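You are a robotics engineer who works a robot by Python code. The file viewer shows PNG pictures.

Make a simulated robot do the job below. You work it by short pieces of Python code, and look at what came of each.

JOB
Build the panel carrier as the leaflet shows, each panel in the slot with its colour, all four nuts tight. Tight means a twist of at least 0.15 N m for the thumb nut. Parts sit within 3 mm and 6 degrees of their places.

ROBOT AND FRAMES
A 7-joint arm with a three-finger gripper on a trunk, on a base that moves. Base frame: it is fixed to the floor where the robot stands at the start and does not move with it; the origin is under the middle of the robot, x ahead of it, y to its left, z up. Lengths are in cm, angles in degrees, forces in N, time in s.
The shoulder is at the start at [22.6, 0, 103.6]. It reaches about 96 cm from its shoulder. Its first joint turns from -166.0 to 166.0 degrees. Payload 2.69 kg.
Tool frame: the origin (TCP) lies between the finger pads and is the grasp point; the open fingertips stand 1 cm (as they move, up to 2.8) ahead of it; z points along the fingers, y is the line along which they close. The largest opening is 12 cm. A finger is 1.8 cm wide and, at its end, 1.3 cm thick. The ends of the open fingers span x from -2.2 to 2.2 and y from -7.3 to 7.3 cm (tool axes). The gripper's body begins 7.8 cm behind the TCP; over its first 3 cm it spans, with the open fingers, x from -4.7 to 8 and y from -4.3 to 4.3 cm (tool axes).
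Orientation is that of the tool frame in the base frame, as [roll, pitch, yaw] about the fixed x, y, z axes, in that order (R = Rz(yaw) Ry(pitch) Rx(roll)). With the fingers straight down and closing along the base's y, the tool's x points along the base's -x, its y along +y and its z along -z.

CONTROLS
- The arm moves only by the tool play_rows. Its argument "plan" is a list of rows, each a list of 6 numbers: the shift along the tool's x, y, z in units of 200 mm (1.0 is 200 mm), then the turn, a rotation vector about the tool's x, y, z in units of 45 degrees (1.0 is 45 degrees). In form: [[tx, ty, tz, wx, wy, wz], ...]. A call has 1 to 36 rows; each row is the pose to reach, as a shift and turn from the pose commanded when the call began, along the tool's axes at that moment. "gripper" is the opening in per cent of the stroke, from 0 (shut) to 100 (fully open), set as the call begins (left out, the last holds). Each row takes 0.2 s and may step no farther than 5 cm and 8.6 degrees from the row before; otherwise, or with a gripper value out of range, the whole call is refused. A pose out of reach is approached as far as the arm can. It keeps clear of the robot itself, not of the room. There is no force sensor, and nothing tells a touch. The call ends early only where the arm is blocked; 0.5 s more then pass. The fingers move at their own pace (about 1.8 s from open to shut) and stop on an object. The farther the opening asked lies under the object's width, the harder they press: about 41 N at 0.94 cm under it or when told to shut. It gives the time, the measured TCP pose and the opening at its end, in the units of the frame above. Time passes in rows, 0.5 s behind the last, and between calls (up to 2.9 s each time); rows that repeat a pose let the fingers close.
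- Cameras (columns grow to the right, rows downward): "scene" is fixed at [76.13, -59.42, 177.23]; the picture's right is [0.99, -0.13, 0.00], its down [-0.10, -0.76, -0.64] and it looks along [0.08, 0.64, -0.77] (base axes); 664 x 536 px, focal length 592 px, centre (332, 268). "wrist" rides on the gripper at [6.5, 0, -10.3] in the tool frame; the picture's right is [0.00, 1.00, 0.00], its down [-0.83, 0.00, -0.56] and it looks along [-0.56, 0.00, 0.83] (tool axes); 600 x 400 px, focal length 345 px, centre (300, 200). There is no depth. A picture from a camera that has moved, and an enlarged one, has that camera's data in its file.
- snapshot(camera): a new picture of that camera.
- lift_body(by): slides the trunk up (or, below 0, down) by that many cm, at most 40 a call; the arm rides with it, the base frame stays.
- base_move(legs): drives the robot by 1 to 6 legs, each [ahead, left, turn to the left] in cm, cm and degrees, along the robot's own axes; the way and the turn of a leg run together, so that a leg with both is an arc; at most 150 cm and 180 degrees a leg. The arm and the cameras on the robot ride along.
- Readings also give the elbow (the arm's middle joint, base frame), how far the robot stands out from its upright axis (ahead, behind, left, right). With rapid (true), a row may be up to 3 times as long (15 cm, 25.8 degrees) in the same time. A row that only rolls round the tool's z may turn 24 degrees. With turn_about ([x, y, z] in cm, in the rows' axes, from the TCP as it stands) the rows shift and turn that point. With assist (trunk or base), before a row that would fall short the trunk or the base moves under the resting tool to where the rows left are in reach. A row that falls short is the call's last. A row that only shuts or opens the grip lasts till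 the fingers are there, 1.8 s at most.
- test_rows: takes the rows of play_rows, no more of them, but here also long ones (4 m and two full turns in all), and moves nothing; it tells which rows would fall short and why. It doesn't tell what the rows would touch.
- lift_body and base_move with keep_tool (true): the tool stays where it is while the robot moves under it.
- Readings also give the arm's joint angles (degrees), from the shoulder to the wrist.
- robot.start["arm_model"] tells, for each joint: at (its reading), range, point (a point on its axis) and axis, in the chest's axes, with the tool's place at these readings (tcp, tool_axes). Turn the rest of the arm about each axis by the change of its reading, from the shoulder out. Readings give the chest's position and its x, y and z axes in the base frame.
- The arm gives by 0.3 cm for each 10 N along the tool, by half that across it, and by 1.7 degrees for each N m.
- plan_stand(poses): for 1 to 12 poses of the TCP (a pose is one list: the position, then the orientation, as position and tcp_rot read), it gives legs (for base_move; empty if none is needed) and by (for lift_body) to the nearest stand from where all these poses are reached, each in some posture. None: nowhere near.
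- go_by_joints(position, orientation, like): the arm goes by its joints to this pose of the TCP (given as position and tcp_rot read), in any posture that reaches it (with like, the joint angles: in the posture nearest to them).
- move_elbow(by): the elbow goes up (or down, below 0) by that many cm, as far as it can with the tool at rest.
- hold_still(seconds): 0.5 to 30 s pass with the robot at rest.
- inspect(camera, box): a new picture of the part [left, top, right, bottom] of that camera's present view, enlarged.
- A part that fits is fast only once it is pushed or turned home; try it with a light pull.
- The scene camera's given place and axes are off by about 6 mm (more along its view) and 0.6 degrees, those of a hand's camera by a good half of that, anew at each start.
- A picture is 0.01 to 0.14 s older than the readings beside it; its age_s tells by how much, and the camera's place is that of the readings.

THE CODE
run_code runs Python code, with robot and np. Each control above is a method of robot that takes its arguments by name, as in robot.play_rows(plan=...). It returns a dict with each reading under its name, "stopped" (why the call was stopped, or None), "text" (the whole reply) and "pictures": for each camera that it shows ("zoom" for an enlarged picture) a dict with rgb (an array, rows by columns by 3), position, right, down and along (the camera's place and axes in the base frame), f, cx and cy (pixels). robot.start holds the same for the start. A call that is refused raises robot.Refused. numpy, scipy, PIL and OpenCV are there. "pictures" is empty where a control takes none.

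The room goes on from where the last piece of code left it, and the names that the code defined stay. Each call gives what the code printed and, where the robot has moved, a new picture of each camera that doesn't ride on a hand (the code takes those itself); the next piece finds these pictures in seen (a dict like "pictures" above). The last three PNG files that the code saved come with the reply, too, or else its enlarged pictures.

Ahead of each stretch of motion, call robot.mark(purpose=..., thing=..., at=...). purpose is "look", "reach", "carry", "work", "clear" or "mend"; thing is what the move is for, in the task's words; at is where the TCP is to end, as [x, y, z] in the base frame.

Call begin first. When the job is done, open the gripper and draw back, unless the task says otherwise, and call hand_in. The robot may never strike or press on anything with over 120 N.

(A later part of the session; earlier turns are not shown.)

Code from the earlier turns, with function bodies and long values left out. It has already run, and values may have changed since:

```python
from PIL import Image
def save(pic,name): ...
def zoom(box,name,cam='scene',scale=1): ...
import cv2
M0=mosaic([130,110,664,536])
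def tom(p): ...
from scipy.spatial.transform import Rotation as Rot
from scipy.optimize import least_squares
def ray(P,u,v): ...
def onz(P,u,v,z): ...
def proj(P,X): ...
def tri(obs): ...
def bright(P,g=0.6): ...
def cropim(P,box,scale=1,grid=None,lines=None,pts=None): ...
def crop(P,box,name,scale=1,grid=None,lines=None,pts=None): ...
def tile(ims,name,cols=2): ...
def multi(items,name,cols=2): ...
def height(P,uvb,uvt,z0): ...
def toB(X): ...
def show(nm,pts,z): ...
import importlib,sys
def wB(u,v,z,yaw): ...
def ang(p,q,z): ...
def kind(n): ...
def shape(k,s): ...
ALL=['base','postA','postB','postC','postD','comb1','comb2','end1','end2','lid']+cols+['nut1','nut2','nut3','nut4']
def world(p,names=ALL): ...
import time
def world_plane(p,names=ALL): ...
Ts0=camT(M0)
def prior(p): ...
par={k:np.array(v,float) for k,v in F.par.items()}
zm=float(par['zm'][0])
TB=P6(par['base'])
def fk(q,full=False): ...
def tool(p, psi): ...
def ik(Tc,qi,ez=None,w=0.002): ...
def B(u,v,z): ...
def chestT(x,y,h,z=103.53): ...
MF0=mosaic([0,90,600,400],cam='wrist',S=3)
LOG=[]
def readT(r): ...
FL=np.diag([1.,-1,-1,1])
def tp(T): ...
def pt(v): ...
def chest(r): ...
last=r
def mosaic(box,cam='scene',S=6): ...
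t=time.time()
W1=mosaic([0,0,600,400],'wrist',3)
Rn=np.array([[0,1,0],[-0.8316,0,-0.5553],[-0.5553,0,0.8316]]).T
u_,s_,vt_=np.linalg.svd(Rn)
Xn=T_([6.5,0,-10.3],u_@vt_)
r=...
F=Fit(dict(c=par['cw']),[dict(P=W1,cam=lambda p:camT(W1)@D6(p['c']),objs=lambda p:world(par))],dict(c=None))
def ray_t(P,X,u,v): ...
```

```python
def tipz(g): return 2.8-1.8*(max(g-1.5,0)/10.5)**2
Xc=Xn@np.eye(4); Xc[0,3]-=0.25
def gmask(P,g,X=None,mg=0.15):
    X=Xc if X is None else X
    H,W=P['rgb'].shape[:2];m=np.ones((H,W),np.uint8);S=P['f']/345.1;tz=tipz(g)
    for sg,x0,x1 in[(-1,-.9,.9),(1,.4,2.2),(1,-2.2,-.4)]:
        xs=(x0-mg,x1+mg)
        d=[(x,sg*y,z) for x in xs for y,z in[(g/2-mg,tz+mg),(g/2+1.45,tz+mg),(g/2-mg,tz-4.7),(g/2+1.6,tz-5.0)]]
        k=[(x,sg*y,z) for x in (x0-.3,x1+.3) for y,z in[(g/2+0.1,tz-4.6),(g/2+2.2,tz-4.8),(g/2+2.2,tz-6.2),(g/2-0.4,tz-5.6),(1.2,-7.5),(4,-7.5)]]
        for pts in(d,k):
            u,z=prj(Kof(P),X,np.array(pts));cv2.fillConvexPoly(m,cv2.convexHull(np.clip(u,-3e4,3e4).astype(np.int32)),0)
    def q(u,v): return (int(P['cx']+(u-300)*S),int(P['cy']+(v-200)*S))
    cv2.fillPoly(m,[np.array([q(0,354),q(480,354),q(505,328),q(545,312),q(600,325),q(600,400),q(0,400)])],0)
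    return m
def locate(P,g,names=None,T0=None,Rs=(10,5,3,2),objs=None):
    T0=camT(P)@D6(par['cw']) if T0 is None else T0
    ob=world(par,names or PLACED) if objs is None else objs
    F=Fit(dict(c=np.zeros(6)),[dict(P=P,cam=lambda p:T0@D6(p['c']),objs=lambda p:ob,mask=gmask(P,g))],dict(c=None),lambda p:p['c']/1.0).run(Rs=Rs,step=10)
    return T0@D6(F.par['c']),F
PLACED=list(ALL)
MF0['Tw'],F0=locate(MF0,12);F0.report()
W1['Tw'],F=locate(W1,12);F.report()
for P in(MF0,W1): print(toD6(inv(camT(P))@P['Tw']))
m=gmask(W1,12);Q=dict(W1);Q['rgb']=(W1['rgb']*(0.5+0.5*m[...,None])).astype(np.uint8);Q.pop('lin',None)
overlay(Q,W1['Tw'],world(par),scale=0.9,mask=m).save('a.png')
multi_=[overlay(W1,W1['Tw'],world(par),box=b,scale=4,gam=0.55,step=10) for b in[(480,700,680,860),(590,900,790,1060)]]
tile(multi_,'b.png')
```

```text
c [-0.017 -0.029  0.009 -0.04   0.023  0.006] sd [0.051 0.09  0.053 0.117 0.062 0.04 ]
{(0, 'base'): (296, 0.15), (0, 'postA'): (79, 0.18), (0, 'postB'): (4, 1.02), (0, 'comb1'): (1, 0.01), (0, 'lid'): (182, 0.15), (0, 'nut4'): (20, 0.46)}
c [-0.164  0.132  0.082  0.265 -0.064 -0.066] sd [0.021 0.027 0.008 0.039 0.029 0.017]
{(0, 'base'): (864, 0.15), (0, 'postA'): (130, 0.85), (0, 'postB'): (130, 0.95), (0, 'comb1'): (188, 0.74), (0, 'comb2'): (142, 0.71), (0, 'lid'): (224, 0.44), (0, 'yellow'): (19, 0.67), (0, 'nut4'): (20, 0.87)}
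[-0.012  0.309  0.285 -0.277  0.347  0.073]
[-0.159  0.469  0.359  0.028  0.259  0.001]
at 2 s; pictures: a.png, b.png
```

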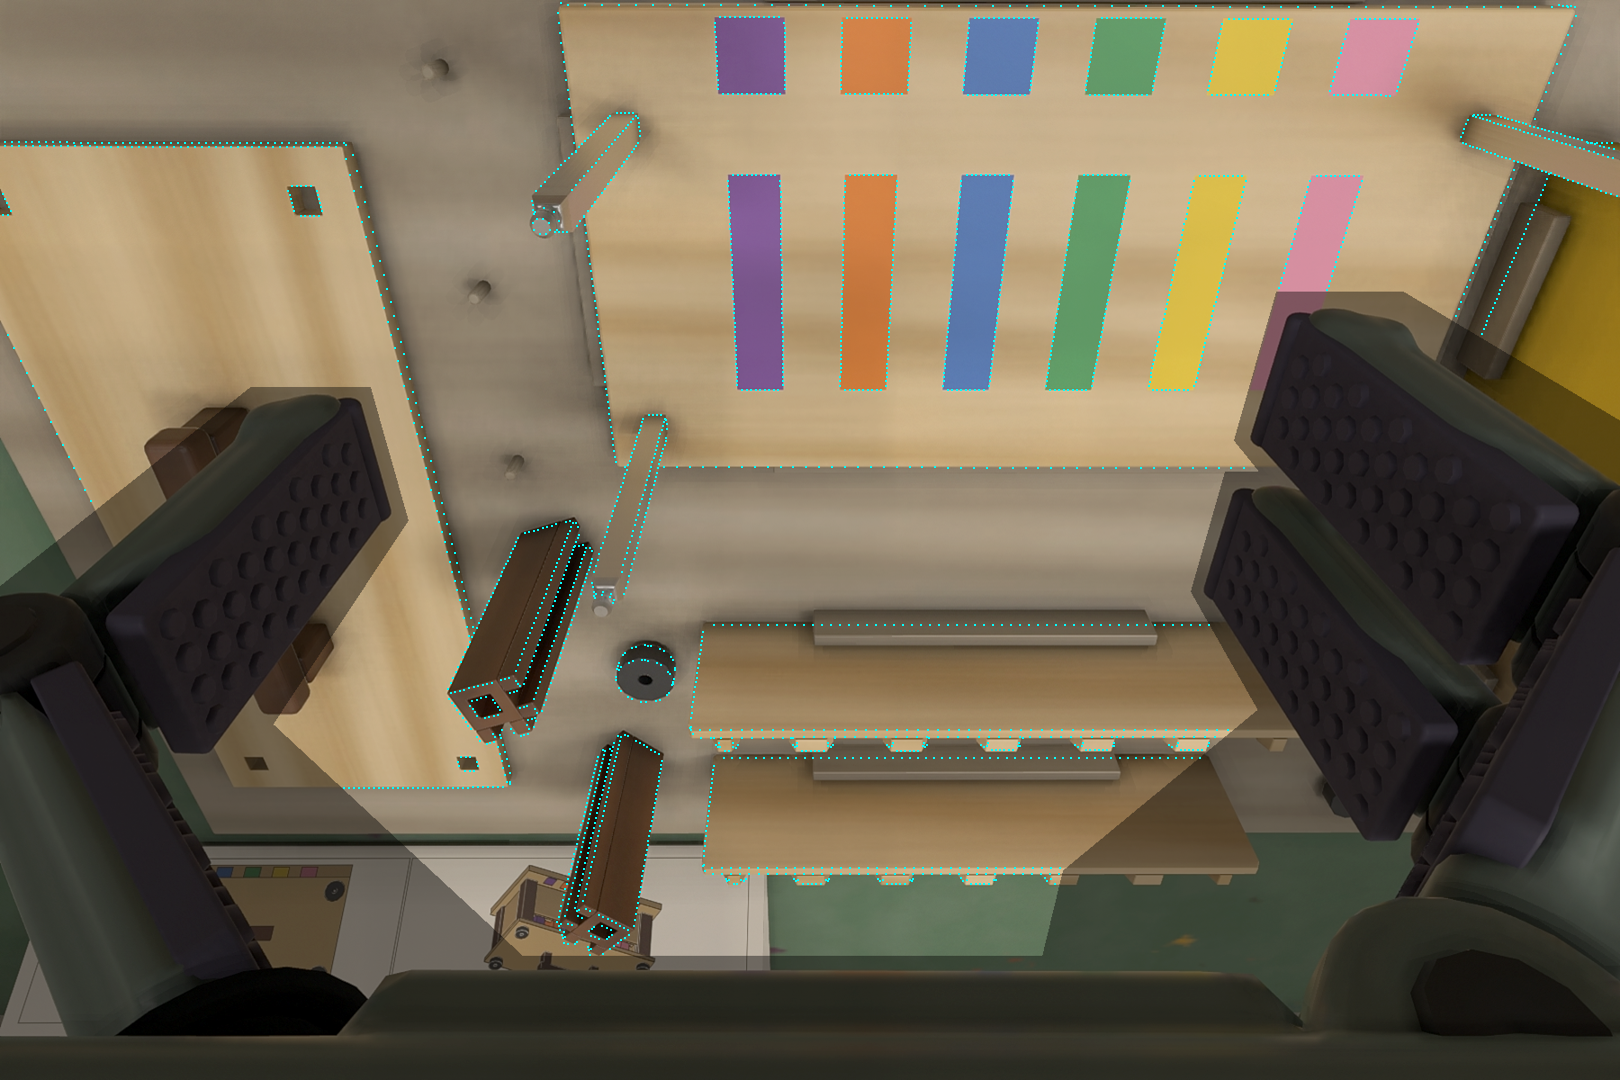

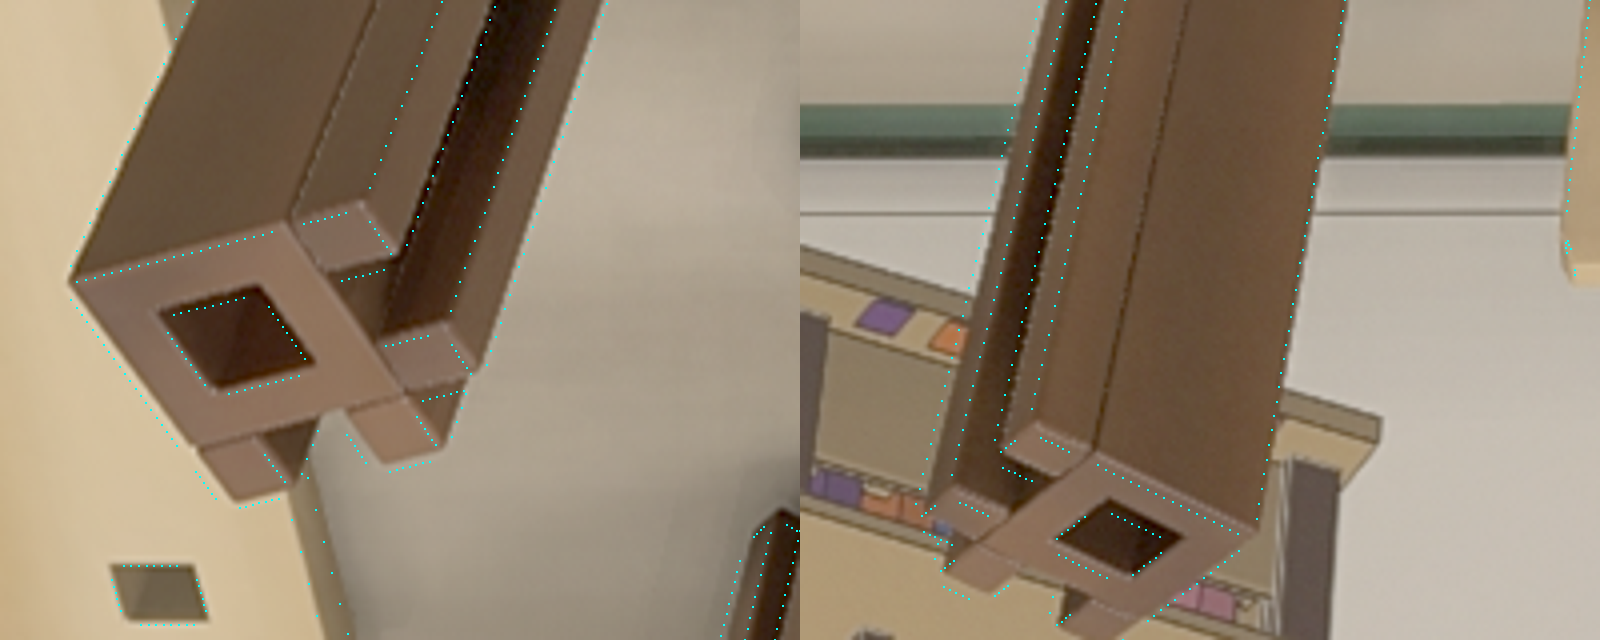

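```python
def gmask(P,g,X=None,mg=0.12):
    X=Xc if X is None else X
    H,W=P['rgb'].shape[:2];m=np.ones((H,W),np.uint8);S=P['f']/345.1;tz=tipz(g)
    for sg,x0,x1 in[(-1,-.9,.9),(1,.4,2.2),(1,-2.2,-.4)]:
        xs=(x0-mg,x1+mg)
        d=[(x,sg*y,z) for x in xs for y,z in[(g/2-mg,tz+mg),(g/2+1.35,tz+mg),(g/2-mg,tz-4.7),(g/2+1.5,tz-5.0)]]
        k=[(x,sg*y,z) for x in (x0-.3,x1+.3) for y,z in[(g/2+0.1,tz-4.6),(g/2+2.2,tz-4.8),(g/2+2.2,tz-6.2),(g/2-0.1,tz-5.6),(2.3,-8.5),(4,-8.5)]]
        for pts in(d,k):
            u,z=prj(Kof(P),X,np.array(pts));cv2.fillConvexPoly(m,cv2.convexHull(np.clip(u,-3e4,3e4).astype(np.int32)),0)
    def q(u,v): return (int(P['cx']+(u-300)*S),int(P['cy']+(v-200)*S))
    cv2.fillPoly(m,[np.array([q(0,354),q(480,354),q(505,328),q(545,312),q(600,325),q(600,400),q(0,400)])],0)
    return m
TRK=TB.copy();TRK[2,3]=zm
sk=[('r',0),('r',1),('v',0)]
racks=[box(16.0,16.6,-8.0,8.1,0,2.05,skip=sk),box(25.0,25.6,-8.0,8.1,0,2.05,skip=sk),box(18.5,23.9,24.0,24.7,0,2.05,skip=sk),box(18.5,23.9,34.0,34.7,0,2.05,skip=sk),box(-2.9,3.3,17.5,18.1,0,2.05,skip=sk)]
def world_plane(p,names=ALL):
    o={}
    for n in names:
        v=np.array(p[n],float); v[2]=p['zm'][0]+(p['s_base'][7] if n=='base' else 0)
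        o[n]=(P6(v),shape(kind(n),p['s_'+kind(n)]))
    o['racks']=(TRK,racks)
    return o
par['s_end']=np.array([0.3,4.47,6.9,0.1,0.15,0.3]);par['s_post']=np.array([1.0,0.46,0.42,1.67,10.25])
par['w0']=np.zeros(6);par['w1']=np.zeros(6)
views=[dict(P=M0,cam=lambda p:Ts0@D6(p['cs']),objs=world_plane,use=ALL),
 dict(P=MF0,cam=lambda p:MF0['Tw']@D6(p['w0']),objs=world_plane,use=['base','lid','postA','nut4'],mask=gmask(MF0,12)),
 dict(P=W1,cam=lambda p:W1['Tw']@D6(p['w1']),objs=world_plane,use=ALL,mask=gmask(W1,12))]
free={n:[0,1,5] for n in ALL if n!='base'}
free.update(cs=None,w0=None,w1=None,s_base=[0,1,2,3,4,5,6,7,9,10,11,12,13,14],s_post=None,s_comb=[0,1,2,3,4,6,7,8,11],s_end=[1,2,4],s_panel=None,s_lid=[0,1,2,3,4,5],s_nut=[0,1,2,3])
p0={k:np.array(v,float) for k,v in par.items()}
def prior(p): return np.r_[p['cs']/2,p['w0']/2,p['w1']/2,np.concatenate([(p[k]-p0[k])/0.2 for k in p0 if k.startswith('s_')])]
F=Fit(par,views,free,prior).run(Rs=(4,3,2,1.5),step=8,nfev=6);F.report()
tile([F.draw(2,box=b,scale=4,gam=0.55) for b in[(480,700,680,860),(590,900,790,1060)]]+[F.draw(0,box=b,scale=5,gam=0.55) for b in[(1300,1360,1460,1490),(1710,1170,1870,1300)]],'a.png')
```

```text
postA [88.049 -7.915 83.907  0.     0.    31.206] sd [0.015 0.013 0.352]
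postB [ 100.596   -2.362   83.907    0.       0.    -118.848] sd [0.024 0.015 0.368]
postC [ 75.774  30.263  83.907   0.      0.    142.02 ] sd [0.015 0.035 0.612]
postD [90.075 43.303 83.907  0.     0.     6.907] sd [0.021 0.052 0.645]
comb1 [88.18  12.334 83.907  0.     0.    13.044] sd [0.015 0.019 0.041]
comb2 [96.938 14.364 83.907  0.     0.    12.992] sd [0.021 0.02  0.045]
end1 [ 86.776  37.706  83.907   0.      0.    103.189] sd [0.021 0.049 0.406]
end2 [ 84.523  47.464  83.907   0.      0.    103.151] sd [0.022 0.058 0.454]
lid [ 89.734 -19.467  83.907   0.      0.    103.057] sd [0.017 0.017 0.03 ]
yellow [67.615 27.395 83.907  0.     0.    13.075] sd [0.015 0.037 0.234]
blue [66.694 31.396 83.907  0.     0.    13.121] sd [0.018 0.044 0.286]
pink [65.766 35.4   83.907  0.     0.    13.147] sd [0.017 0.047 0.292]
purple [64.837 39.402 83.907  0.     0.    13.177] sd [0.018 0.051 0.306]
orange [63.909 43.401 83.907  0.     0.    13.159] sd [0.018 0.055 0.317]
green [62.991 47.401 83.907  0.     0.    13.151] sd [0.019 0.059 0.325]
nut1 [56.673 40.836 83.907  0.     0.    21.969] sd [0.034 0.063 8.546]
nut2 [77.024 44.334 83.907  0.     0.    16.809] sd [ 0.042  0.066 11.682]
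nut3 [93.944 35.384 83.907  0.     0.     4.381] sd [0.044 0.059 8.64 ]
nut4 [93.87  -2.654 83.907  0.     0.    21.469] sd [0.028 0.027 5.683]
cs [-0.337  0.26   0.478  0.28   0.667  0.338] sd [0.056 0.103 0.08  0.05  0.029 0.021]
w0 [ 0.01   0.18  -0.127  0.108 -0.003 -0.024] sd [0.053 0.087 0.061 0.112 0.063 0.04 ]
w1 [-0.031  0.078 -0.129 -0.037  0.053  0.02 ] sd [0.024 0.029 0.023 0.042 0.036 0.019]
s_base [ 5.492 14.195  0.419 10.907 -9.003  7.442 15.949  1.368  4.     0.894  3.99  -8.69  -6.499  1.096 12.037] sd [0.006 0.01  0.003 0.081 0.01  0.012 0.011 0.022 0.003 0.008 0.009 0.009 0.005 0.09 ]
s_post [ 0.974  0.475  0.396  1.678 10.33 ] sd [0.006 0.013 0.009 0.009 0.022]
s_comb [ 0.299 13.111  7.153  0.086  0.126  0.3    0.997  0.931  0.655  0.5    4.    12.185] sd [0.011 0.018 0.019 0.012 0.042 0.013 0.033 0.012 0.035]
s_end [0.3   4.412 7.153 0.1   0.128 0.3  ] sd [0.014 0.034 0.05 ]
s_panel [ 5.071  0.962 10.093] sd [0.008 0.006 0.033]
s_lid [ 7.287 15.97   0.842  5.493 14.176  0.497  0.9    6.8    3.2    4.4  ] sd [0.007 0.015 0.019 0.012 0.018 0.008]
s_nut [1.383 0.404 1.462 0.344] sd [0.011 0.05  0.043 0.03 ]
{(0, 'base'): (1206, 0.14), (0, 'postA'): (149, 0.43), (0, 'postB'): (272, 0.41), (0, 'postC'): (172, 0.21), (0, 'postD'): (104, 0.24), (0, 'comb1'): (275, 0.14), (0, 'comb2'): (288, 0.12), (0, 'end1'): (119, 0.34), (0, 'end2'): (116, 0.39), (0, 'lid'): (414, 0.22), (0, 'yellow'): (133, 0.05), (0, 'blue'): (114, 0.07), (0, 'pink'): (135, 0.11), (0, 'purple'): (139, 0.08), (0, 'orange'): (138, 0.11), (0, 'green'): (136, 0.06), (0, 'nut1'): (31, 0.13), (0, 'nut2'): (28, 0.23), (0, 'nut3'): (30, 0.11), (0, 'nut4'): (49, 0.18), (1, 'base'): (402, 0.19), (1, 'postA'): (98, 0.08), (1, 'lid'): (229, 0.09), (1, 'nut4'): (22, 0.33), (2, 'base'): (1066, 0.12),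 (2, 'postA'): (178, 0.3), (2, 'postB'): (166, 0.23), (2, 'comb1'): (193, 0.16), (2, 'comb2'): (220, 0.26), (2, 'lid'): (279, 0.11), (2, 'yellow'): (8, 0.09), (2, 'nut4'): (27, 0.25)}
at 2 s; pictures: a.png
```

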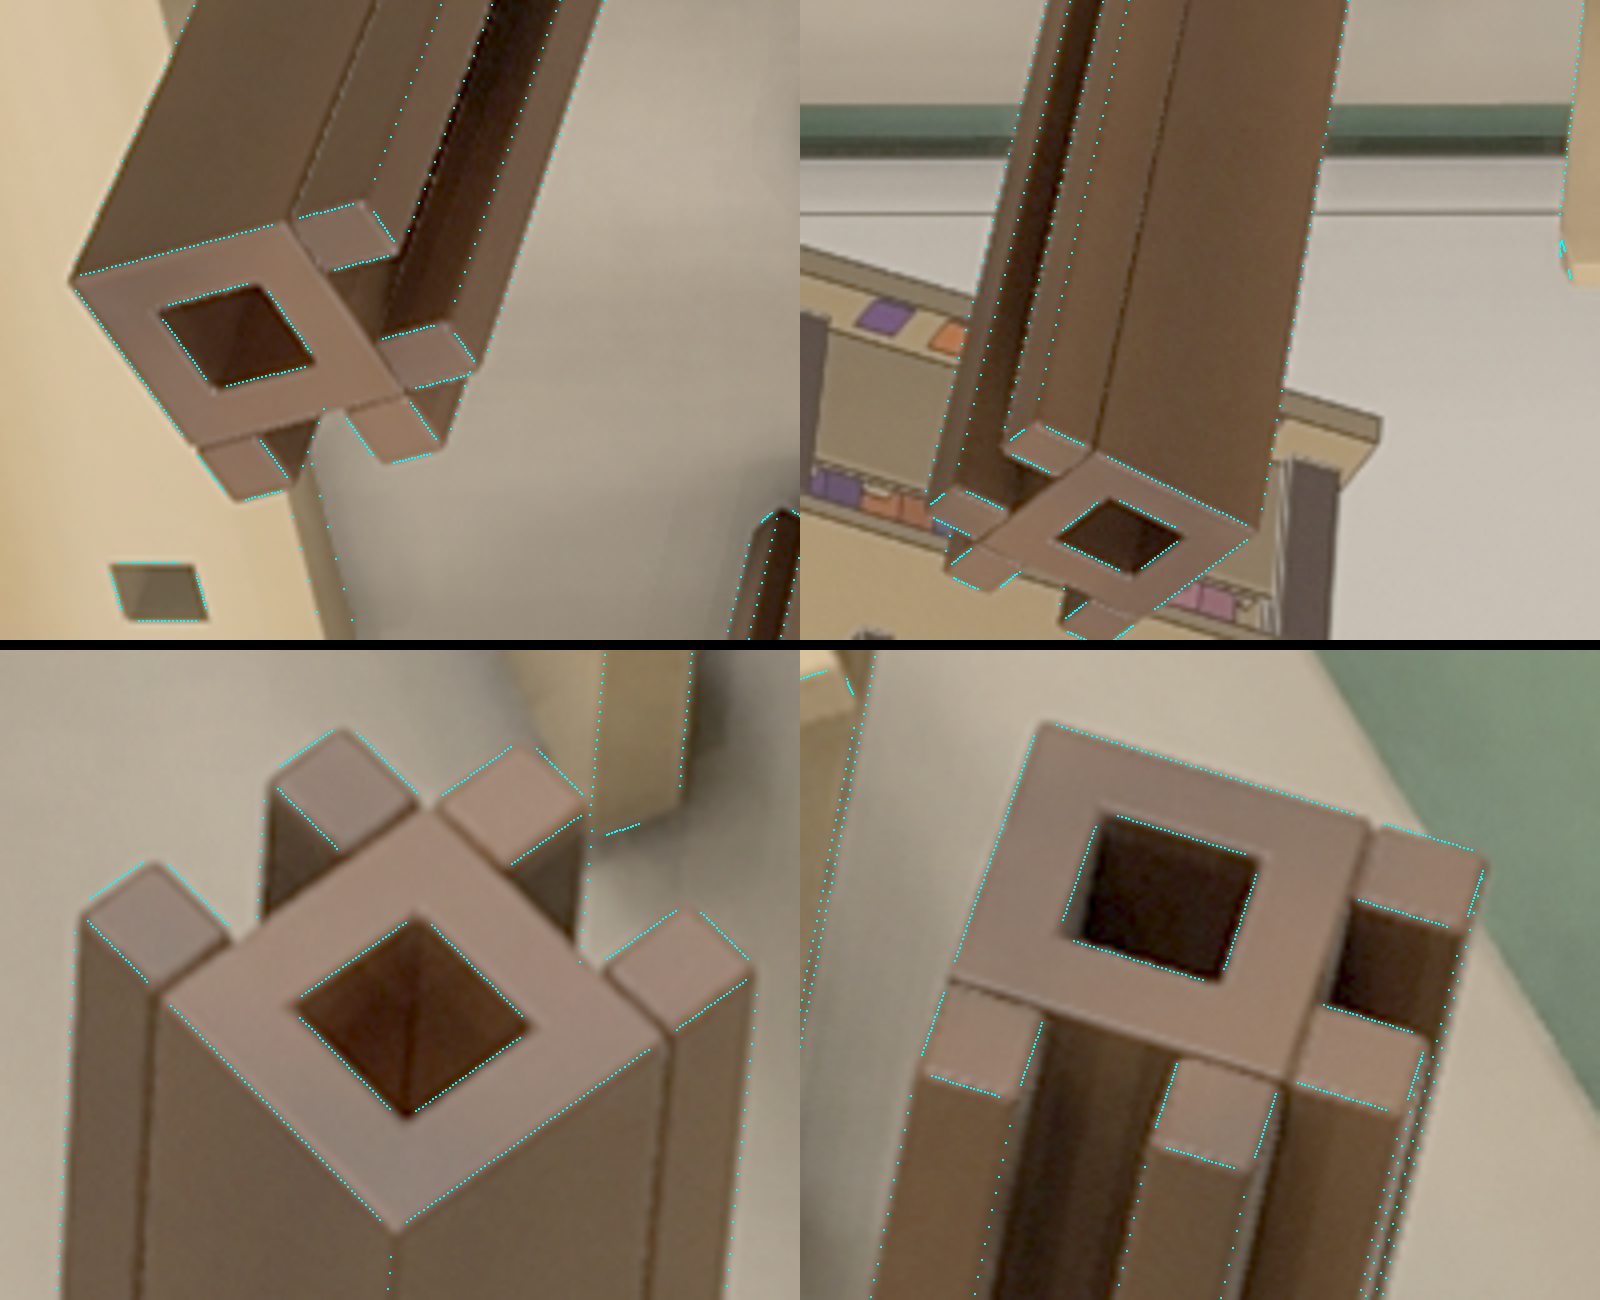

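```python
MF0['Tw']=MF0['Tw']@D6(F.par['w0']);W1['Tw']=W1['Tw']@D6(F.par['w1'])
par={k:np.array(v,float) for k,v in F.par.items()}
par['base'][2]=zm+par['s_base'][7];TB=P6(par['base']);Tsc=Ts0@D6(par['cs'])
src=r'''
import numpy as np
from vis import *
def dense(W,blend):
    # W: list of 6-vectors; blend radius at inner points. returns points and segment index
    W=[np.array(w,float) for w in W];n=len(W);out=[];seg=[]
    def L(a,b): return max(np.linalg.norm(a[:3]-b[:3]),np.linalg.norm(a[3:]-b[3:])*0.5,1e-6)
    cur=W[0]
    for i in range(1,n):
        if i<n-1 and blend[i]>0:
            f0=min(blend[i]/L(W[i-1],W[i]),0.5 if i>1 else 0.9);f1=min(blend[i]/L(W[i],W[i+1]),0.5 if i<n-2 else 0.9)
            a=W[i]+(W[i-1]-W[i])*f0;b=W[i]+(W[i+1]-W[i])*f1
        else:a=b=W[i]
        m=max(int(L(cur,a)/0.05),1)
        for t in np.arange(m)/m:out.append(cur+(a-cur)*t);seg.append(i)
        if a is not b:
            m=max(int((L(a,W[i])+L(W[i],b))/0.05),2)
            for t in np.arange(m)/m:out.append((1-t)**2*a+2*t*(1-t)*W[i]+t*t*b);seg.append(i if t<0.5 else i+1)
        cur=b
    out.append(W[-1]);seg.append(n-1)
    return np.array(out),np.array(seg)
def timed(D,vlim,acc=1.3,wmax=8.2,v0=0.0,v1=0.0):
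    dp=np.linalg.norm(np.diff(D[:,:3],axis=0),axis=1);da=np.linalg.norm(np.diff(D[:,3:],axis=0),axis=1)
    ds=np.maximum(np.maximum(dp,da*4.4/wmax),1e-7)
    v=np.minimum(np.array(vlim,float),4.4).copy()
    # slow in sharp turns
    t_=np.diff(D[:,:3],axis=0)/ds[:,None];k=np.linalg.norm(np.diff(t_,axis=0),axis=1)/ds[1:]
    v[1:-1]=np.minimum(v[1:-1],np.maximum(np.sqrt(2.2/np.maximum(k,1e-6)),0.4))
    v[0]=v0;v[-1]=v1
    for i in range(len(ds)):v[i+1]=min(v[i+1],np.sqrt(v[i]**2+2*acc*ds[i]))
    for i in range(len(ds)-1,-1,-1):v[i]=min(v[i],np.sqrt(v[i+1]**2+2*acc*ds[i]))
    T=np.r_[0,np.cumsum(ds/np.maximum((v[1:]+v[:-1])/2,0.05))]
    N=max(int(np.ceil(T[-1]-1e-6)),1);tt=np.arange(1,N+1)/N*T[-1]
    return np.stack([np.interp(tt,T,D[:,j]) for j in range(6)],1)
def route(start,wps,acc=1.3):
    """wps: list of (vec6, speed, blend)"""
    W=[start]+[w[0] for w in wps];bl=[0]+[w[2] for w in wps];sp=np.array([4.4]+[w[1] for w in wps])
    D,seg=dense(W,bl);return timed(D,sp[seg],acc)
'''
open('mot.py','w').write(src);import mot;importlib.reload(mot);from mot import *
def unwrap(v,ref):
    v=np.array(v,float);v[5]=ref+(v[5]-ref+180)%360-180;return v
cmd=unwrap(tp(readT(last)),190)   # commanded pose in the robot's frame
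G=np.eye(4)                        # world = G @ robot frame
def rows_of(V):
    Ti=inv(pt(cmd));R=[]
    for v in V:
        d=toD6(Ti@pt(v));R.append([float(x) for x in np.r_[d[:3]/20,d[3:]/45]])
    return R
def play(V,grip=None,quiet=False):
    global cmd,last
    V=np.array(V,float)
    for i in range(0,len(V),36):
        kw=dict(plan=rows_of(V[i:i+36]))
        if grip is not None and i==0: kw['gripper']=float(np.clip(grip/12*100,0,100))
        r=robot.play_rows(**kw);last=r;cmd=V[i:i+36][-1].copy()
        rd=unwrap(tp(readT(r)),cmd[5]);LOG.append(dict(cmd=cmd.copy(),rd=rd,q=r['joint angles'],gap=r['finger_gap'],t=r['time']))
        if not quiet: print('rows',len(V),'t',r['time'],'cmd',cmd,'err',rd-cmd,'gap',r['finger_gap'],'q',r['joint angles'],'elb',r['elbow'])
        if r['stopped']: print('STOPPED',r['text']);raise RuntimeError('stopped')
    return r
def go(wps,grip=None,acc=1.3): return play(route(cmd,wps,acc),grip)
def test(wps):
    V=route(cmd,wps);r=robot.test_rows(plan=rows_of(V[np.unique(np.linspace(0,len(V)-1,min(36,len(V))).round().astype(int))]));print(len(V),r['text']);return r
def toR(Tw,ref): return unwrap(tp(inv(G)@Tw),ref)
def up(v,dz): 
    v=np.array(v,float);v[2]+=dz;return v
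def atz(v,z):
    v=np.array(v,float);v[2]=z;return v
def post_grasp(k,depth=0.5):
    return pt([0.35 if k%2 else 0,0 if k%2 else 0.35,par['s_post'][4]-depth,0,0,90*k])
gA=toR(P6(par['postA'])@post_grasp(1),121)
pre=up(gA,7);print(gA)
test([(pre,4.4,0)])
robot.mark(purpose='reach',thing='first corner post',at=list(gA[:3]))
go([(pre,4.4,0)],grip=4.8)
def wshot(box=(0,0,600,370),S=2):
    P=mosaic(box,'wrist',S);P['r']=last;P['cmd']=cmd.copy();P['g']=last['finger_gap'];return P
W2=wshot()
W2['Tw'],F=locate(W2,W2['g'],Rs=(16,8,4,2));F.report()
F.draw(0,scale=1.3).save('a.png')
```

```text
[ 88.348  -7.734  93.737   0.      0.    121.206]
13 every row is in reach
rows 13 t 4.8 cmd [ 88.348  -7.734 100.737   0.      0.    121.206] err [-0.018 -0.026  0.123  0.086  0.052 -0.106] gap 4.8 q [77.7, 111.8, -81.4, 87.6, -68.2, 98.9, -95.0] elb [55.35, -20.34, 117.6]
c [ 0.229  0.146 -0.062  0.137 -0.033 -0.108] sd [0.028 0.028 0.015 0.062 0.05  0.036]
{(0, 'postA'): (96, 0.44), (0, 'postB'): (143, 0.23), (0, 'comb2'): (42, 0.38), (0, 'lid'): (170, 0.09), (0, 'nut4'): (39, 0.29)}
at 5 s; pictures: scene, a.png
```

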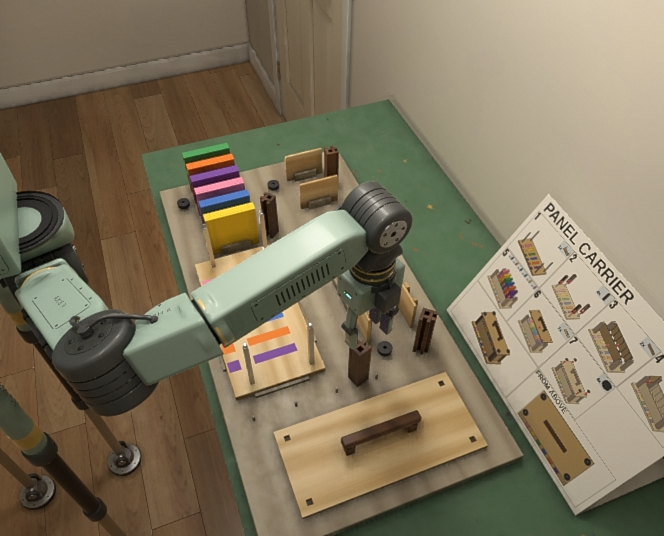

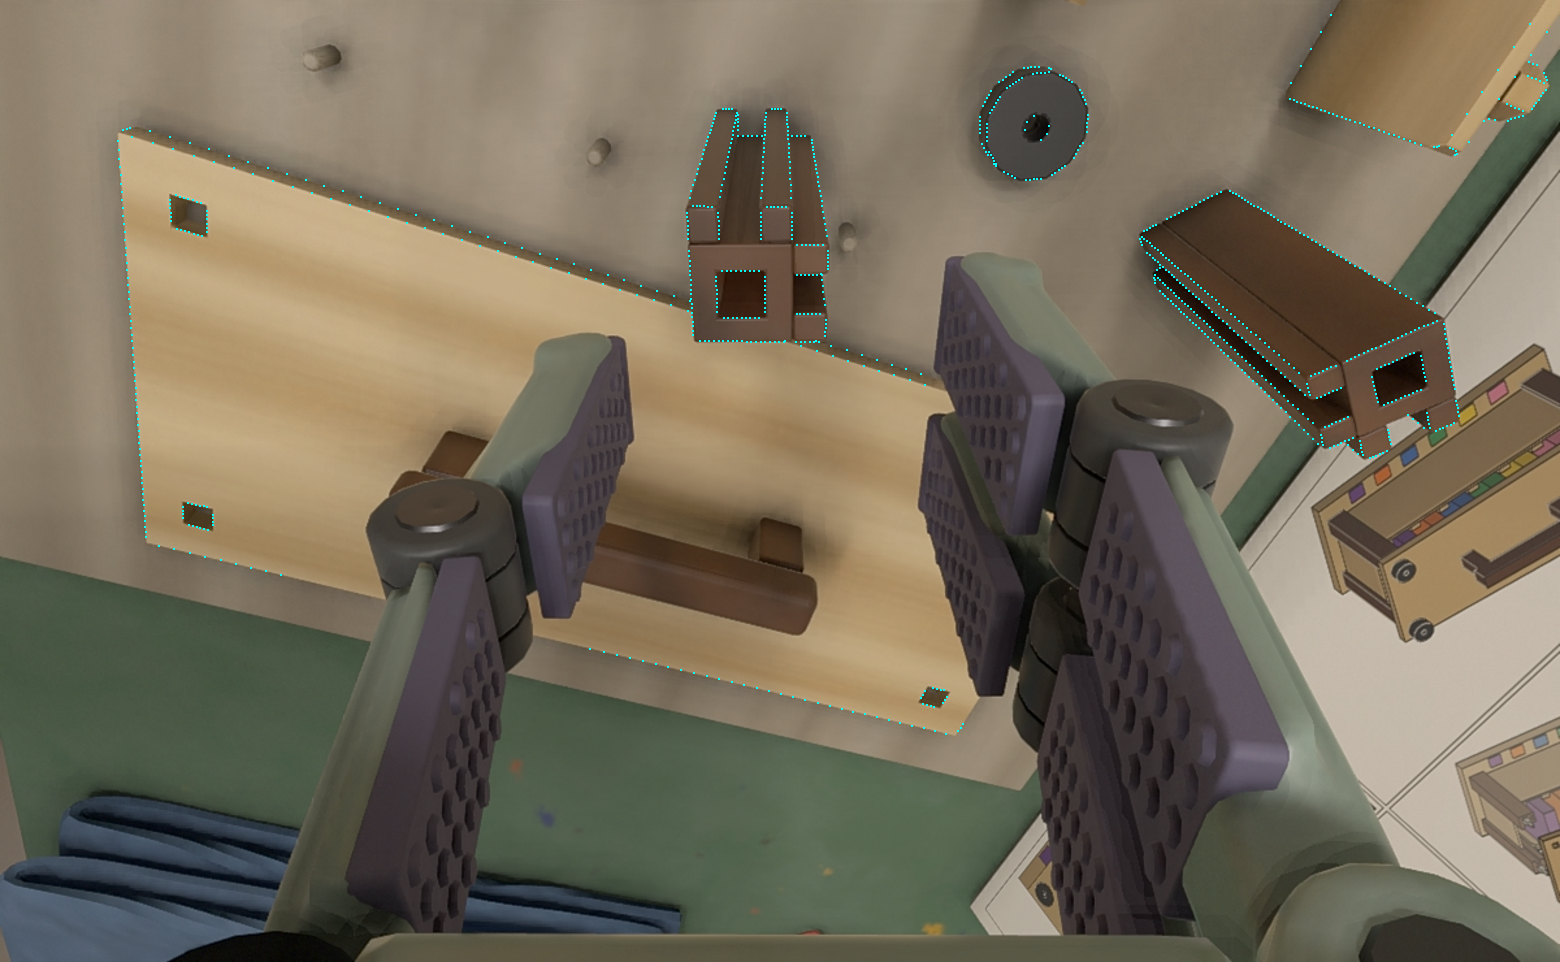

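```python
W1['cmd']=unwrap(tp(readT(W1['r'])),190);W1['g']=12
VIEWS=[W1,W2]
FP=[(MF0,12,[(395,172),(433,303),(1440,80),(1391,218),(1378,276),(1339,388)]),(W2,4.8,[np.array(p)/1.3 for p in[(624,338),(633,440),(948,259),(934,372),(928,417),(919,503)]])]
PADX=[(.9,-1),(-.9,-1),(2.2,1),(.4,1),(-.4,1),(-2.2,1)]
EXTRA=[]
def handeye(verbose=True,src='mix'):
    global Xc,G,Xg
    Xg=Xn@D6(np.mean([toD6(inv(Xn)@inv(readT(P['r']))@camT(P)) for P in VIEWS],0))
    def tcp(P):
        a=unwrap(tp(readT(P['r'])),P['cmd'][5]);b=unwrap(tp(camT(P)@inv(Xg)),P['cmd'][5])
        return pt({'mix':(a+b)/2,'read':a,'cam':b,'cmd':P['cmd']}[src])
    C0_=T_([75,10,95])
    def mk(x): return C0_@D6(x[6:12])@inv(C0_),Xn@D6(x[:6])
    def f(x,sp=False):
        G_,X_=mk(x);r=[];d=[]
        for P in VIEWS:
            e=toD6(inv(G_@tcp(P))@P['Tw']@inv(X_));d.append(e);r+=list(e/[.05,.05,.05,.08,.08,.08])
        for k,(P,g,pts) in enumerate(FP):
            for (px,sg),uv in zip(PADX,pts):
                u,z=prj(Kof(P),X_,np.array([px*0.97,sg*(g/2+0.08),[0.95,x[12]][k]]));r+=list((u-uv)*z/P['f']/0.1)
        for fn in EXTRA:r+=list(fn(X_))
        r+=list(x[:6]/.35)+list(x[6:12]/[1,1,1,.1,.1,.5])
        return d if sp else np.array(r)
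    s=least_squares(f,np.r_[np.zeros(12),2.6]);G,Xc=mk(s.x)
    if verbose:
        print('X',s.x[:6],'G',s.x[6:12],'tip',s.x[12]);print('sd',np.sqrt(np.diag(inv(s.jac.T@s.jac))));print(np.array(f(s.x,True)))
handeye()
def tcpW(P): return P['Tw']@inv(Xc)
print('tcp world',tp(tcpW(W2)),'goal',tp(P6(par['postA'])@post_grasp(1)))
S2=mosaic([320,290,430,390])
crop(bright(S2,0.7),[0,0,660,600],'a.png',scale=1.6,lines=None,pts=[prj(Kof(S2),Tsc,ap(tcpW(W2),[x,s*2.4,2.6]))[0] for x,s in PADX])
```

```text
X [-0.069  0.201  0.036 -0.106  0.43  -0.223] G [ 0.421  0.051  0.066 -0.02   0.025 -0.022] tip 2.745589168358008
sd [0.04  0.042 0.075 0.075 0.111 0.144 0.073 0.043 0.084 0.068 0.064 0.163 0.116]
[[ 0.046  0.051 -0.018 -0.032  0.028  0.008]
 [-0.063  0.029  0.017  0.002 -0.034 -0.024]]
tcp world [ 88.77   -7.716 100.894   0.034   0.059 121.099] goal [ 88.348  -7.734  93.737   0.      0.    121.206]
at 5 s; pictures: a.png
```

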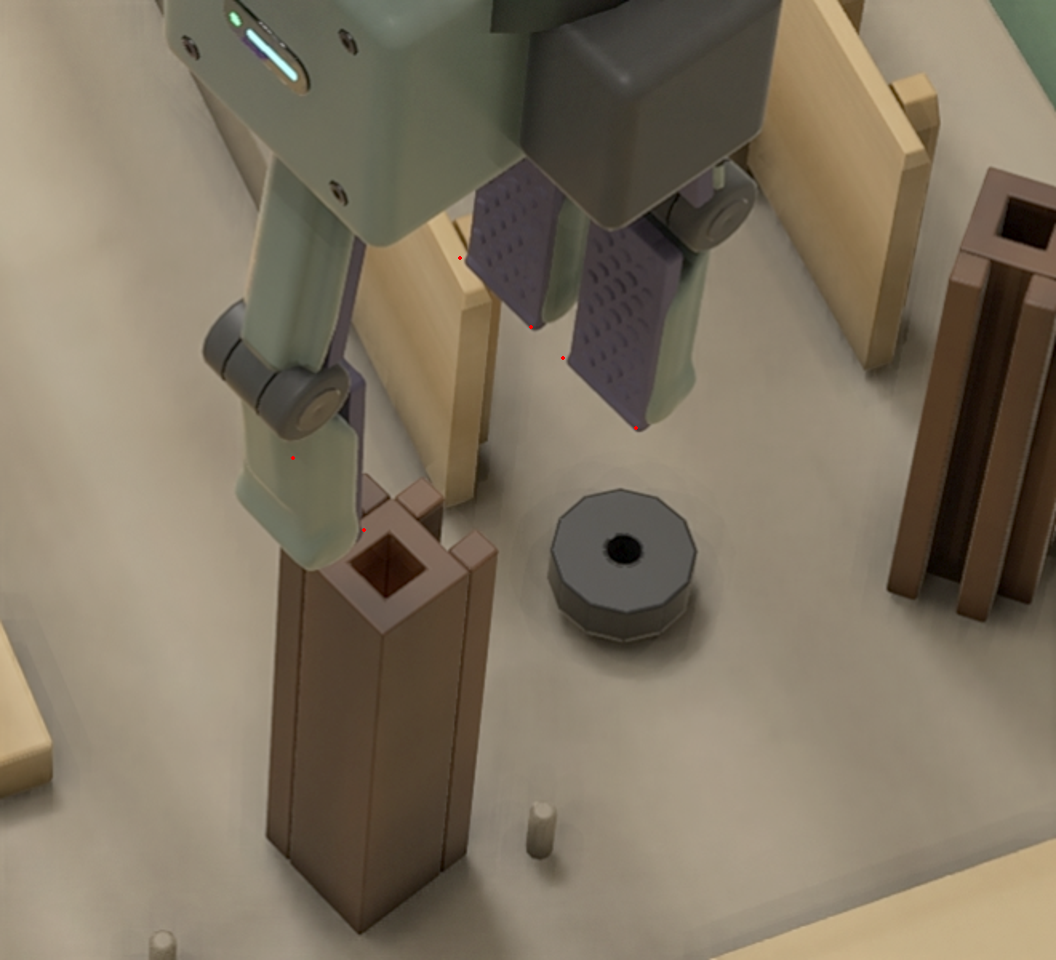

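```python
def corr(P,Tgoal,Tnow=None):
    # commanded pose that brings the tcp from Tnow (world, seen at picture P) to Tgoal
    a=unwrap(tp(tcpW(P) if Tnow is None else Tnow),P['cmd'][5]);b=unwrap(tp(Tgoal),P['cmd'][5])
    return P['cmd']+(b-a)
def squeeze(g): 
    return play([cmd.copy()],grip=g)
CORN={'--':(-1,-1,0),'+-':(1,-1,90),'++':(1,1,180),'-+':(-1,1,270)}
def post_goal(c,dz=0):
    a,b,y=CORN[c];return TB@P6([a*5.5,b*14.2,dz,0,0,y])
Tg=post_grasp(1)
g=corr(W2,P6(par['postA'])@Tg)
go([(up(g,4),3,1.5),(g,2.5,0)])
squeeze(1.5)
PLACED.remove('postA')
pre=toR(post_goal('--',13.0)@Tg,103)
robot.mark(purpose='carry',thing='first corner post',at=list(up(pre,-13)[:3]))
go([(atz(cmd,pre[2]+0.3),4.4,5),(pre,3.5,0)])
W3=wshot()
W3['Tw'],F=locate(W3,W3['g'],T0=G@camT(W3)@inv(Xg)@Xc,Rs=(8,4,2));F.report()
ob=world(par,PLACED);ob['held']=(tcpW(W3)@inv(Tg),shape('post',par['s_post']))
overlay(W3,W3['Tw'],ob,scale=1.3,mask=gmask(W3,W3['g'])).save('a.png')
```

```text
rows 5 t 6.2 cmd [ 87.926  -7.751  93.58   -0.034  -0.059 121.313] err [ 0.074  0.091  0.01   0.034  0.059 -0.113] gap 4.8 q [79.4, 106.6, -85.7, 94.2, -73.0, 92.9, -92.5] elb [54.49, -22.07, 114.04]
rows 1 t 7.4 cmd [ 87.926  -7.751  93.58   -0.034  -0.059 121.313] err [ 0.074  0.101  0.05   0.034  0.059 -0.113] gap 2.73 q [79.4, 106.6, -85.6, 94.2, -73.0, 92.9, -92.5] elb [54.49, -22.07, 114.04]
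rows 12 t 10.2 cmd [ 69.502  -6.522 108.031   0.02   -0.025 103.06 ] err [-0.052  0.042  0.089 -0.02   0.025  0.14 ] gap 2.73 q [102.4, 111.2, -56.4, 114.8, -54.9, 108.3, -65.7] elb [40.81, -24.61, 118.26]
c [-0.012 -0.019  0.005  0.069 -0.082  0.011] sd [0.057 0.072 0.052 0.1   0.089 0.068]
{(0, 'base'): (140, 0.13), (0, 'postB'): (14, 0.25), (0, 'comb1'): (27, 0.19), (0, 'lid'): (121, 0.09), (0, 'nut4'): (20, 0.3)}
at 10 s; pictures: scene, a.png
```

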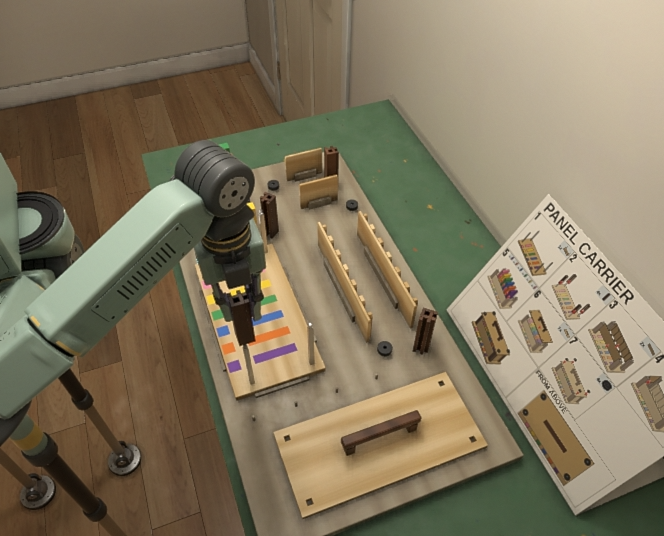

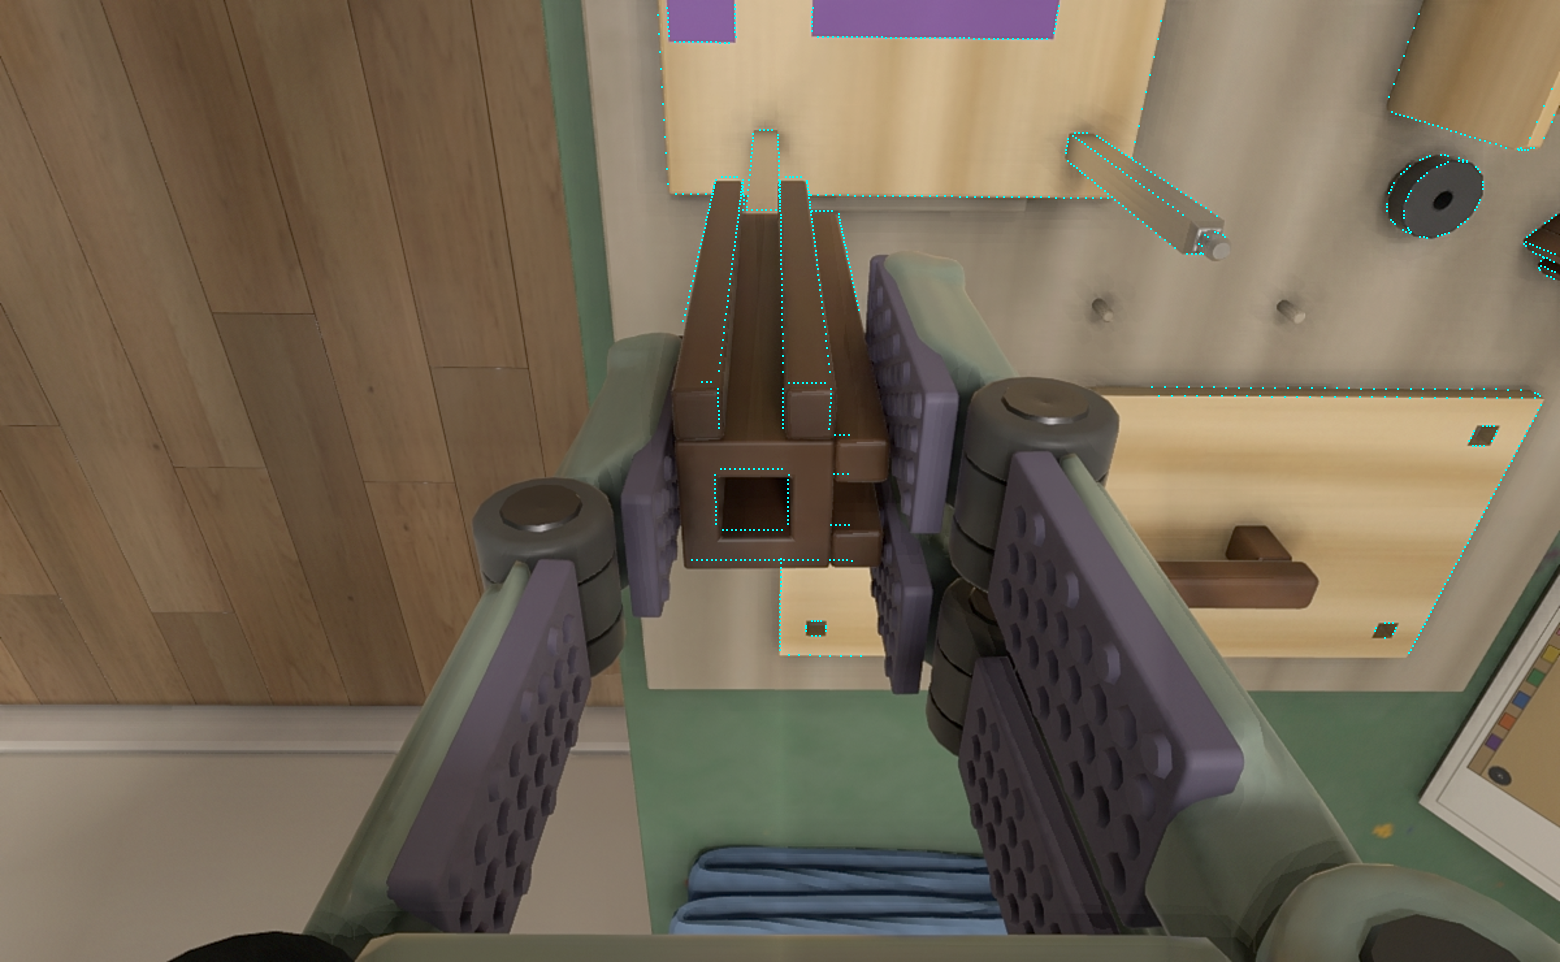

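```python
NOE=[('r',0),('r',1),('v',0)]
def grip_solids(g):
    tz=tipz(g);o=[]
    for sg,x0,x1 in[(-1,-.9,.9),(1,.4,2.2),(1,-2.2,-.4)]:
        def yb(a,b): return (min(sg*a,sg*b),max(sg*a,sg*b))
        o.append(box(x0-.08,x1+.08,*yb(g/2+0.02,g/2+1.5),tz-4.7,tz+.1,skip=NOE))
        o.append(box(x0-.25,x1+.25,*yb(g/2+0.3,g/2+2.4),tz-6.2,tz-4.2,skip=NOE))
        o.append(solid([rect(x0-.1,x1+.1,*yb(1.2,3.6),-9),rect(x0-.1,x1+.1,*yb(g/2+.3,g/2+2.2),tz-5.5)],skip=NOE))
    return o
BODY=[box(-4.8,4.8,-4.5,4.5,-30,-7.7,skip=NOE),box(-8.5,-4.5,-2.3,2.3,-15,-9.5,skip=NOE),box(4.5,8.3,-3,3,-14,-9.5,skip=NOE)]
def smask(P,r,Tt):
    # mask out the arm in a scene picture
    H,W=P['rgb'].shape[:2];m=np.ones((H,W),np.uint8)
    el=ap(G,r['elbow']);wr=ap(Tt,[0,0,-23.5]);sh=ap(G@chest(r),[10,0,0])
    for a,b,rad in[(el,wr,5.8),(sh,el,7.5)]:
        for t in np.linspace(0,1,25):
            u,z=prj(Kof(P),Tsc,a+(b-a)*t);cv2.circle(m,(int(u[0]),int(u[1])),int(rad*P['f']/z),0,-1)
    return m
def sbox(X,pad=12):
    u,_=prj((591.9,332,268),Tsc,np.array(X));return [int(u[:,0].min()-pad),int(u[:,1].min()-pad),int(u[:,0].max()+pad),int(u[:,1].max()+pad)]
def cam_pred(P): return G@camT(P)@inv(Xg)@Xc
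def measure(Pw,Ps,k,Th,loose={},hs=(.3,.3,.3,2,2,2),Rs=(10,5,3,2),shapefree=None,sc=(.08,.08,.08,.12,.12,.12),names=None,verbose=True):
    """Pw wrist mosaic, Ps scene mosaic, k kind of held part (or None), Th its pose in the tool frame. loose: name->sigma6 for placed parts"""
    names=names or PLACED;T0=cam_pred(Pw)@inv(Xc);gs=grip_solids(Pw['g'])
    p=dict(c=np.zeros(6),h=np.zeros(6),ds=np.zeros(6));fr=dict(c=None)
    if k: fr['h']=None;p['s']=par['s_'+k].copy()
    if shapefree: fr['s']=shapefree
    for n,sg in loose.items(): p[n]=np.zeros(6);fr[n]=[i for i in range(6) if sg[i]>0]
    st=world(par,names);st['racks']=(TRK,racks)
    def objs(p,body):
        o=dict(st);Tt=T0@D6(p['c'])
        for n in loose:o[n]=(st[n][0]@D6(p[n]),st[n][1])
        if k:o['held']=(Tt@Th@D6(p['h']),shape(k,p['s']))
        o['grip']=(Tt,gs+BODY if body else gs);return o
    use=list(names)+['held']
    Pw['mask']=gmask(Pw,Pw['g'],mg=-0.05)
    V=[dict(P=Pw,cam=lambda p:T0@D6(p['c'])@Xc,objs=lambda p:objs(p,False),use=use,mask=Pw['mask'])]
    if Ps is not None: V.append(dict(P=Ps,cam=lambda p:Tsc,objs=lambda p:objs(p,True),use=use,mask=smask(Ps,Pw['r'],T0)))
    def pr(p):
        r=[p['c']/np.array(sc),p['h']/np.array(hs)]
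        for n,sg in loose.items(): r.append(p[n]/np.maximum(sg,1e-6))
        if shapefree: r.append((p['s']-par['s_'+k])/0.1)
        return np.concatenate(r)
    F=Fit(p,V,fr,pr).run(Rs=Rs,step=8)
    F.Tt=T0@D6(F.par['c']);Pw['Tw']=F.Tt@Xc
    if k:F.Th=Th@D6(F.par['h']);F.To=F.Tt@F.Th
    F.L={n:st[n][0]@D6(F.par[n]) for n in loose}
    if verbose:
        F.report()
        if k:print('held in board',toP6(inv(TB)@F.To))
    return F
def draw2(F,name='a.png',sw=1.0,ss=1.5,gam=0.65):
    ims=[F.draw(0,scale=sw,gam=gam)]+([F.draw(1,scale=ss,gam=gam)] if len(F.views)>1 else [])
    out=Image.new('RGB',(sum(i.width for i in ims),max(i.height for i in ims)));x=0
    for i in ims:out.paste(i,(x,0));x+=i.width
    out.save(name)
S3=mosaic(sbox([B(-5.5,-14.2,0),B(-5.5,-14.2,24)],10))
F=measure(W3,S3,'post',inv(Tg),shapefree=[0,1,2,3,4])
tile([F.draw(0,box=(400,50,800,500),scale=2.4,gam=.55),F.draw(1,scale=1.6,gam=.55)],'a.png')
```

```text
c [ 0.026 -0.026  0.035  0.055  0.055  0.047] sd [0.027 0.016 0.039 0.05  0.068 0.039]
h [-0.024 -0.078  0.032  0.094  0.379  0.136] sd [0.016 0.021 0.047 0.236 0.099 0.333]
s [ 0.983  0.484  0.378  1.681 10.351] sd [0.009 0.014 0.01  0.013 0.071]
{(0, 'base'): (166, 0.13), (0, 'postB'): (17, 0.35), (0, 'comb1'): (28, 0.18), (0, 'lid'): (123, 0.08), (0, 'nut4'): (29, 0.23), (0, 'held'): (176, 0.35), (1, 'base'): (210, 0.12), (1, 'held'): (87, 0.12)}
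held in board [ -5.509 -14.094  13.209   0.19    0.272   0.342]
at 10 s; pictures: a.png
```

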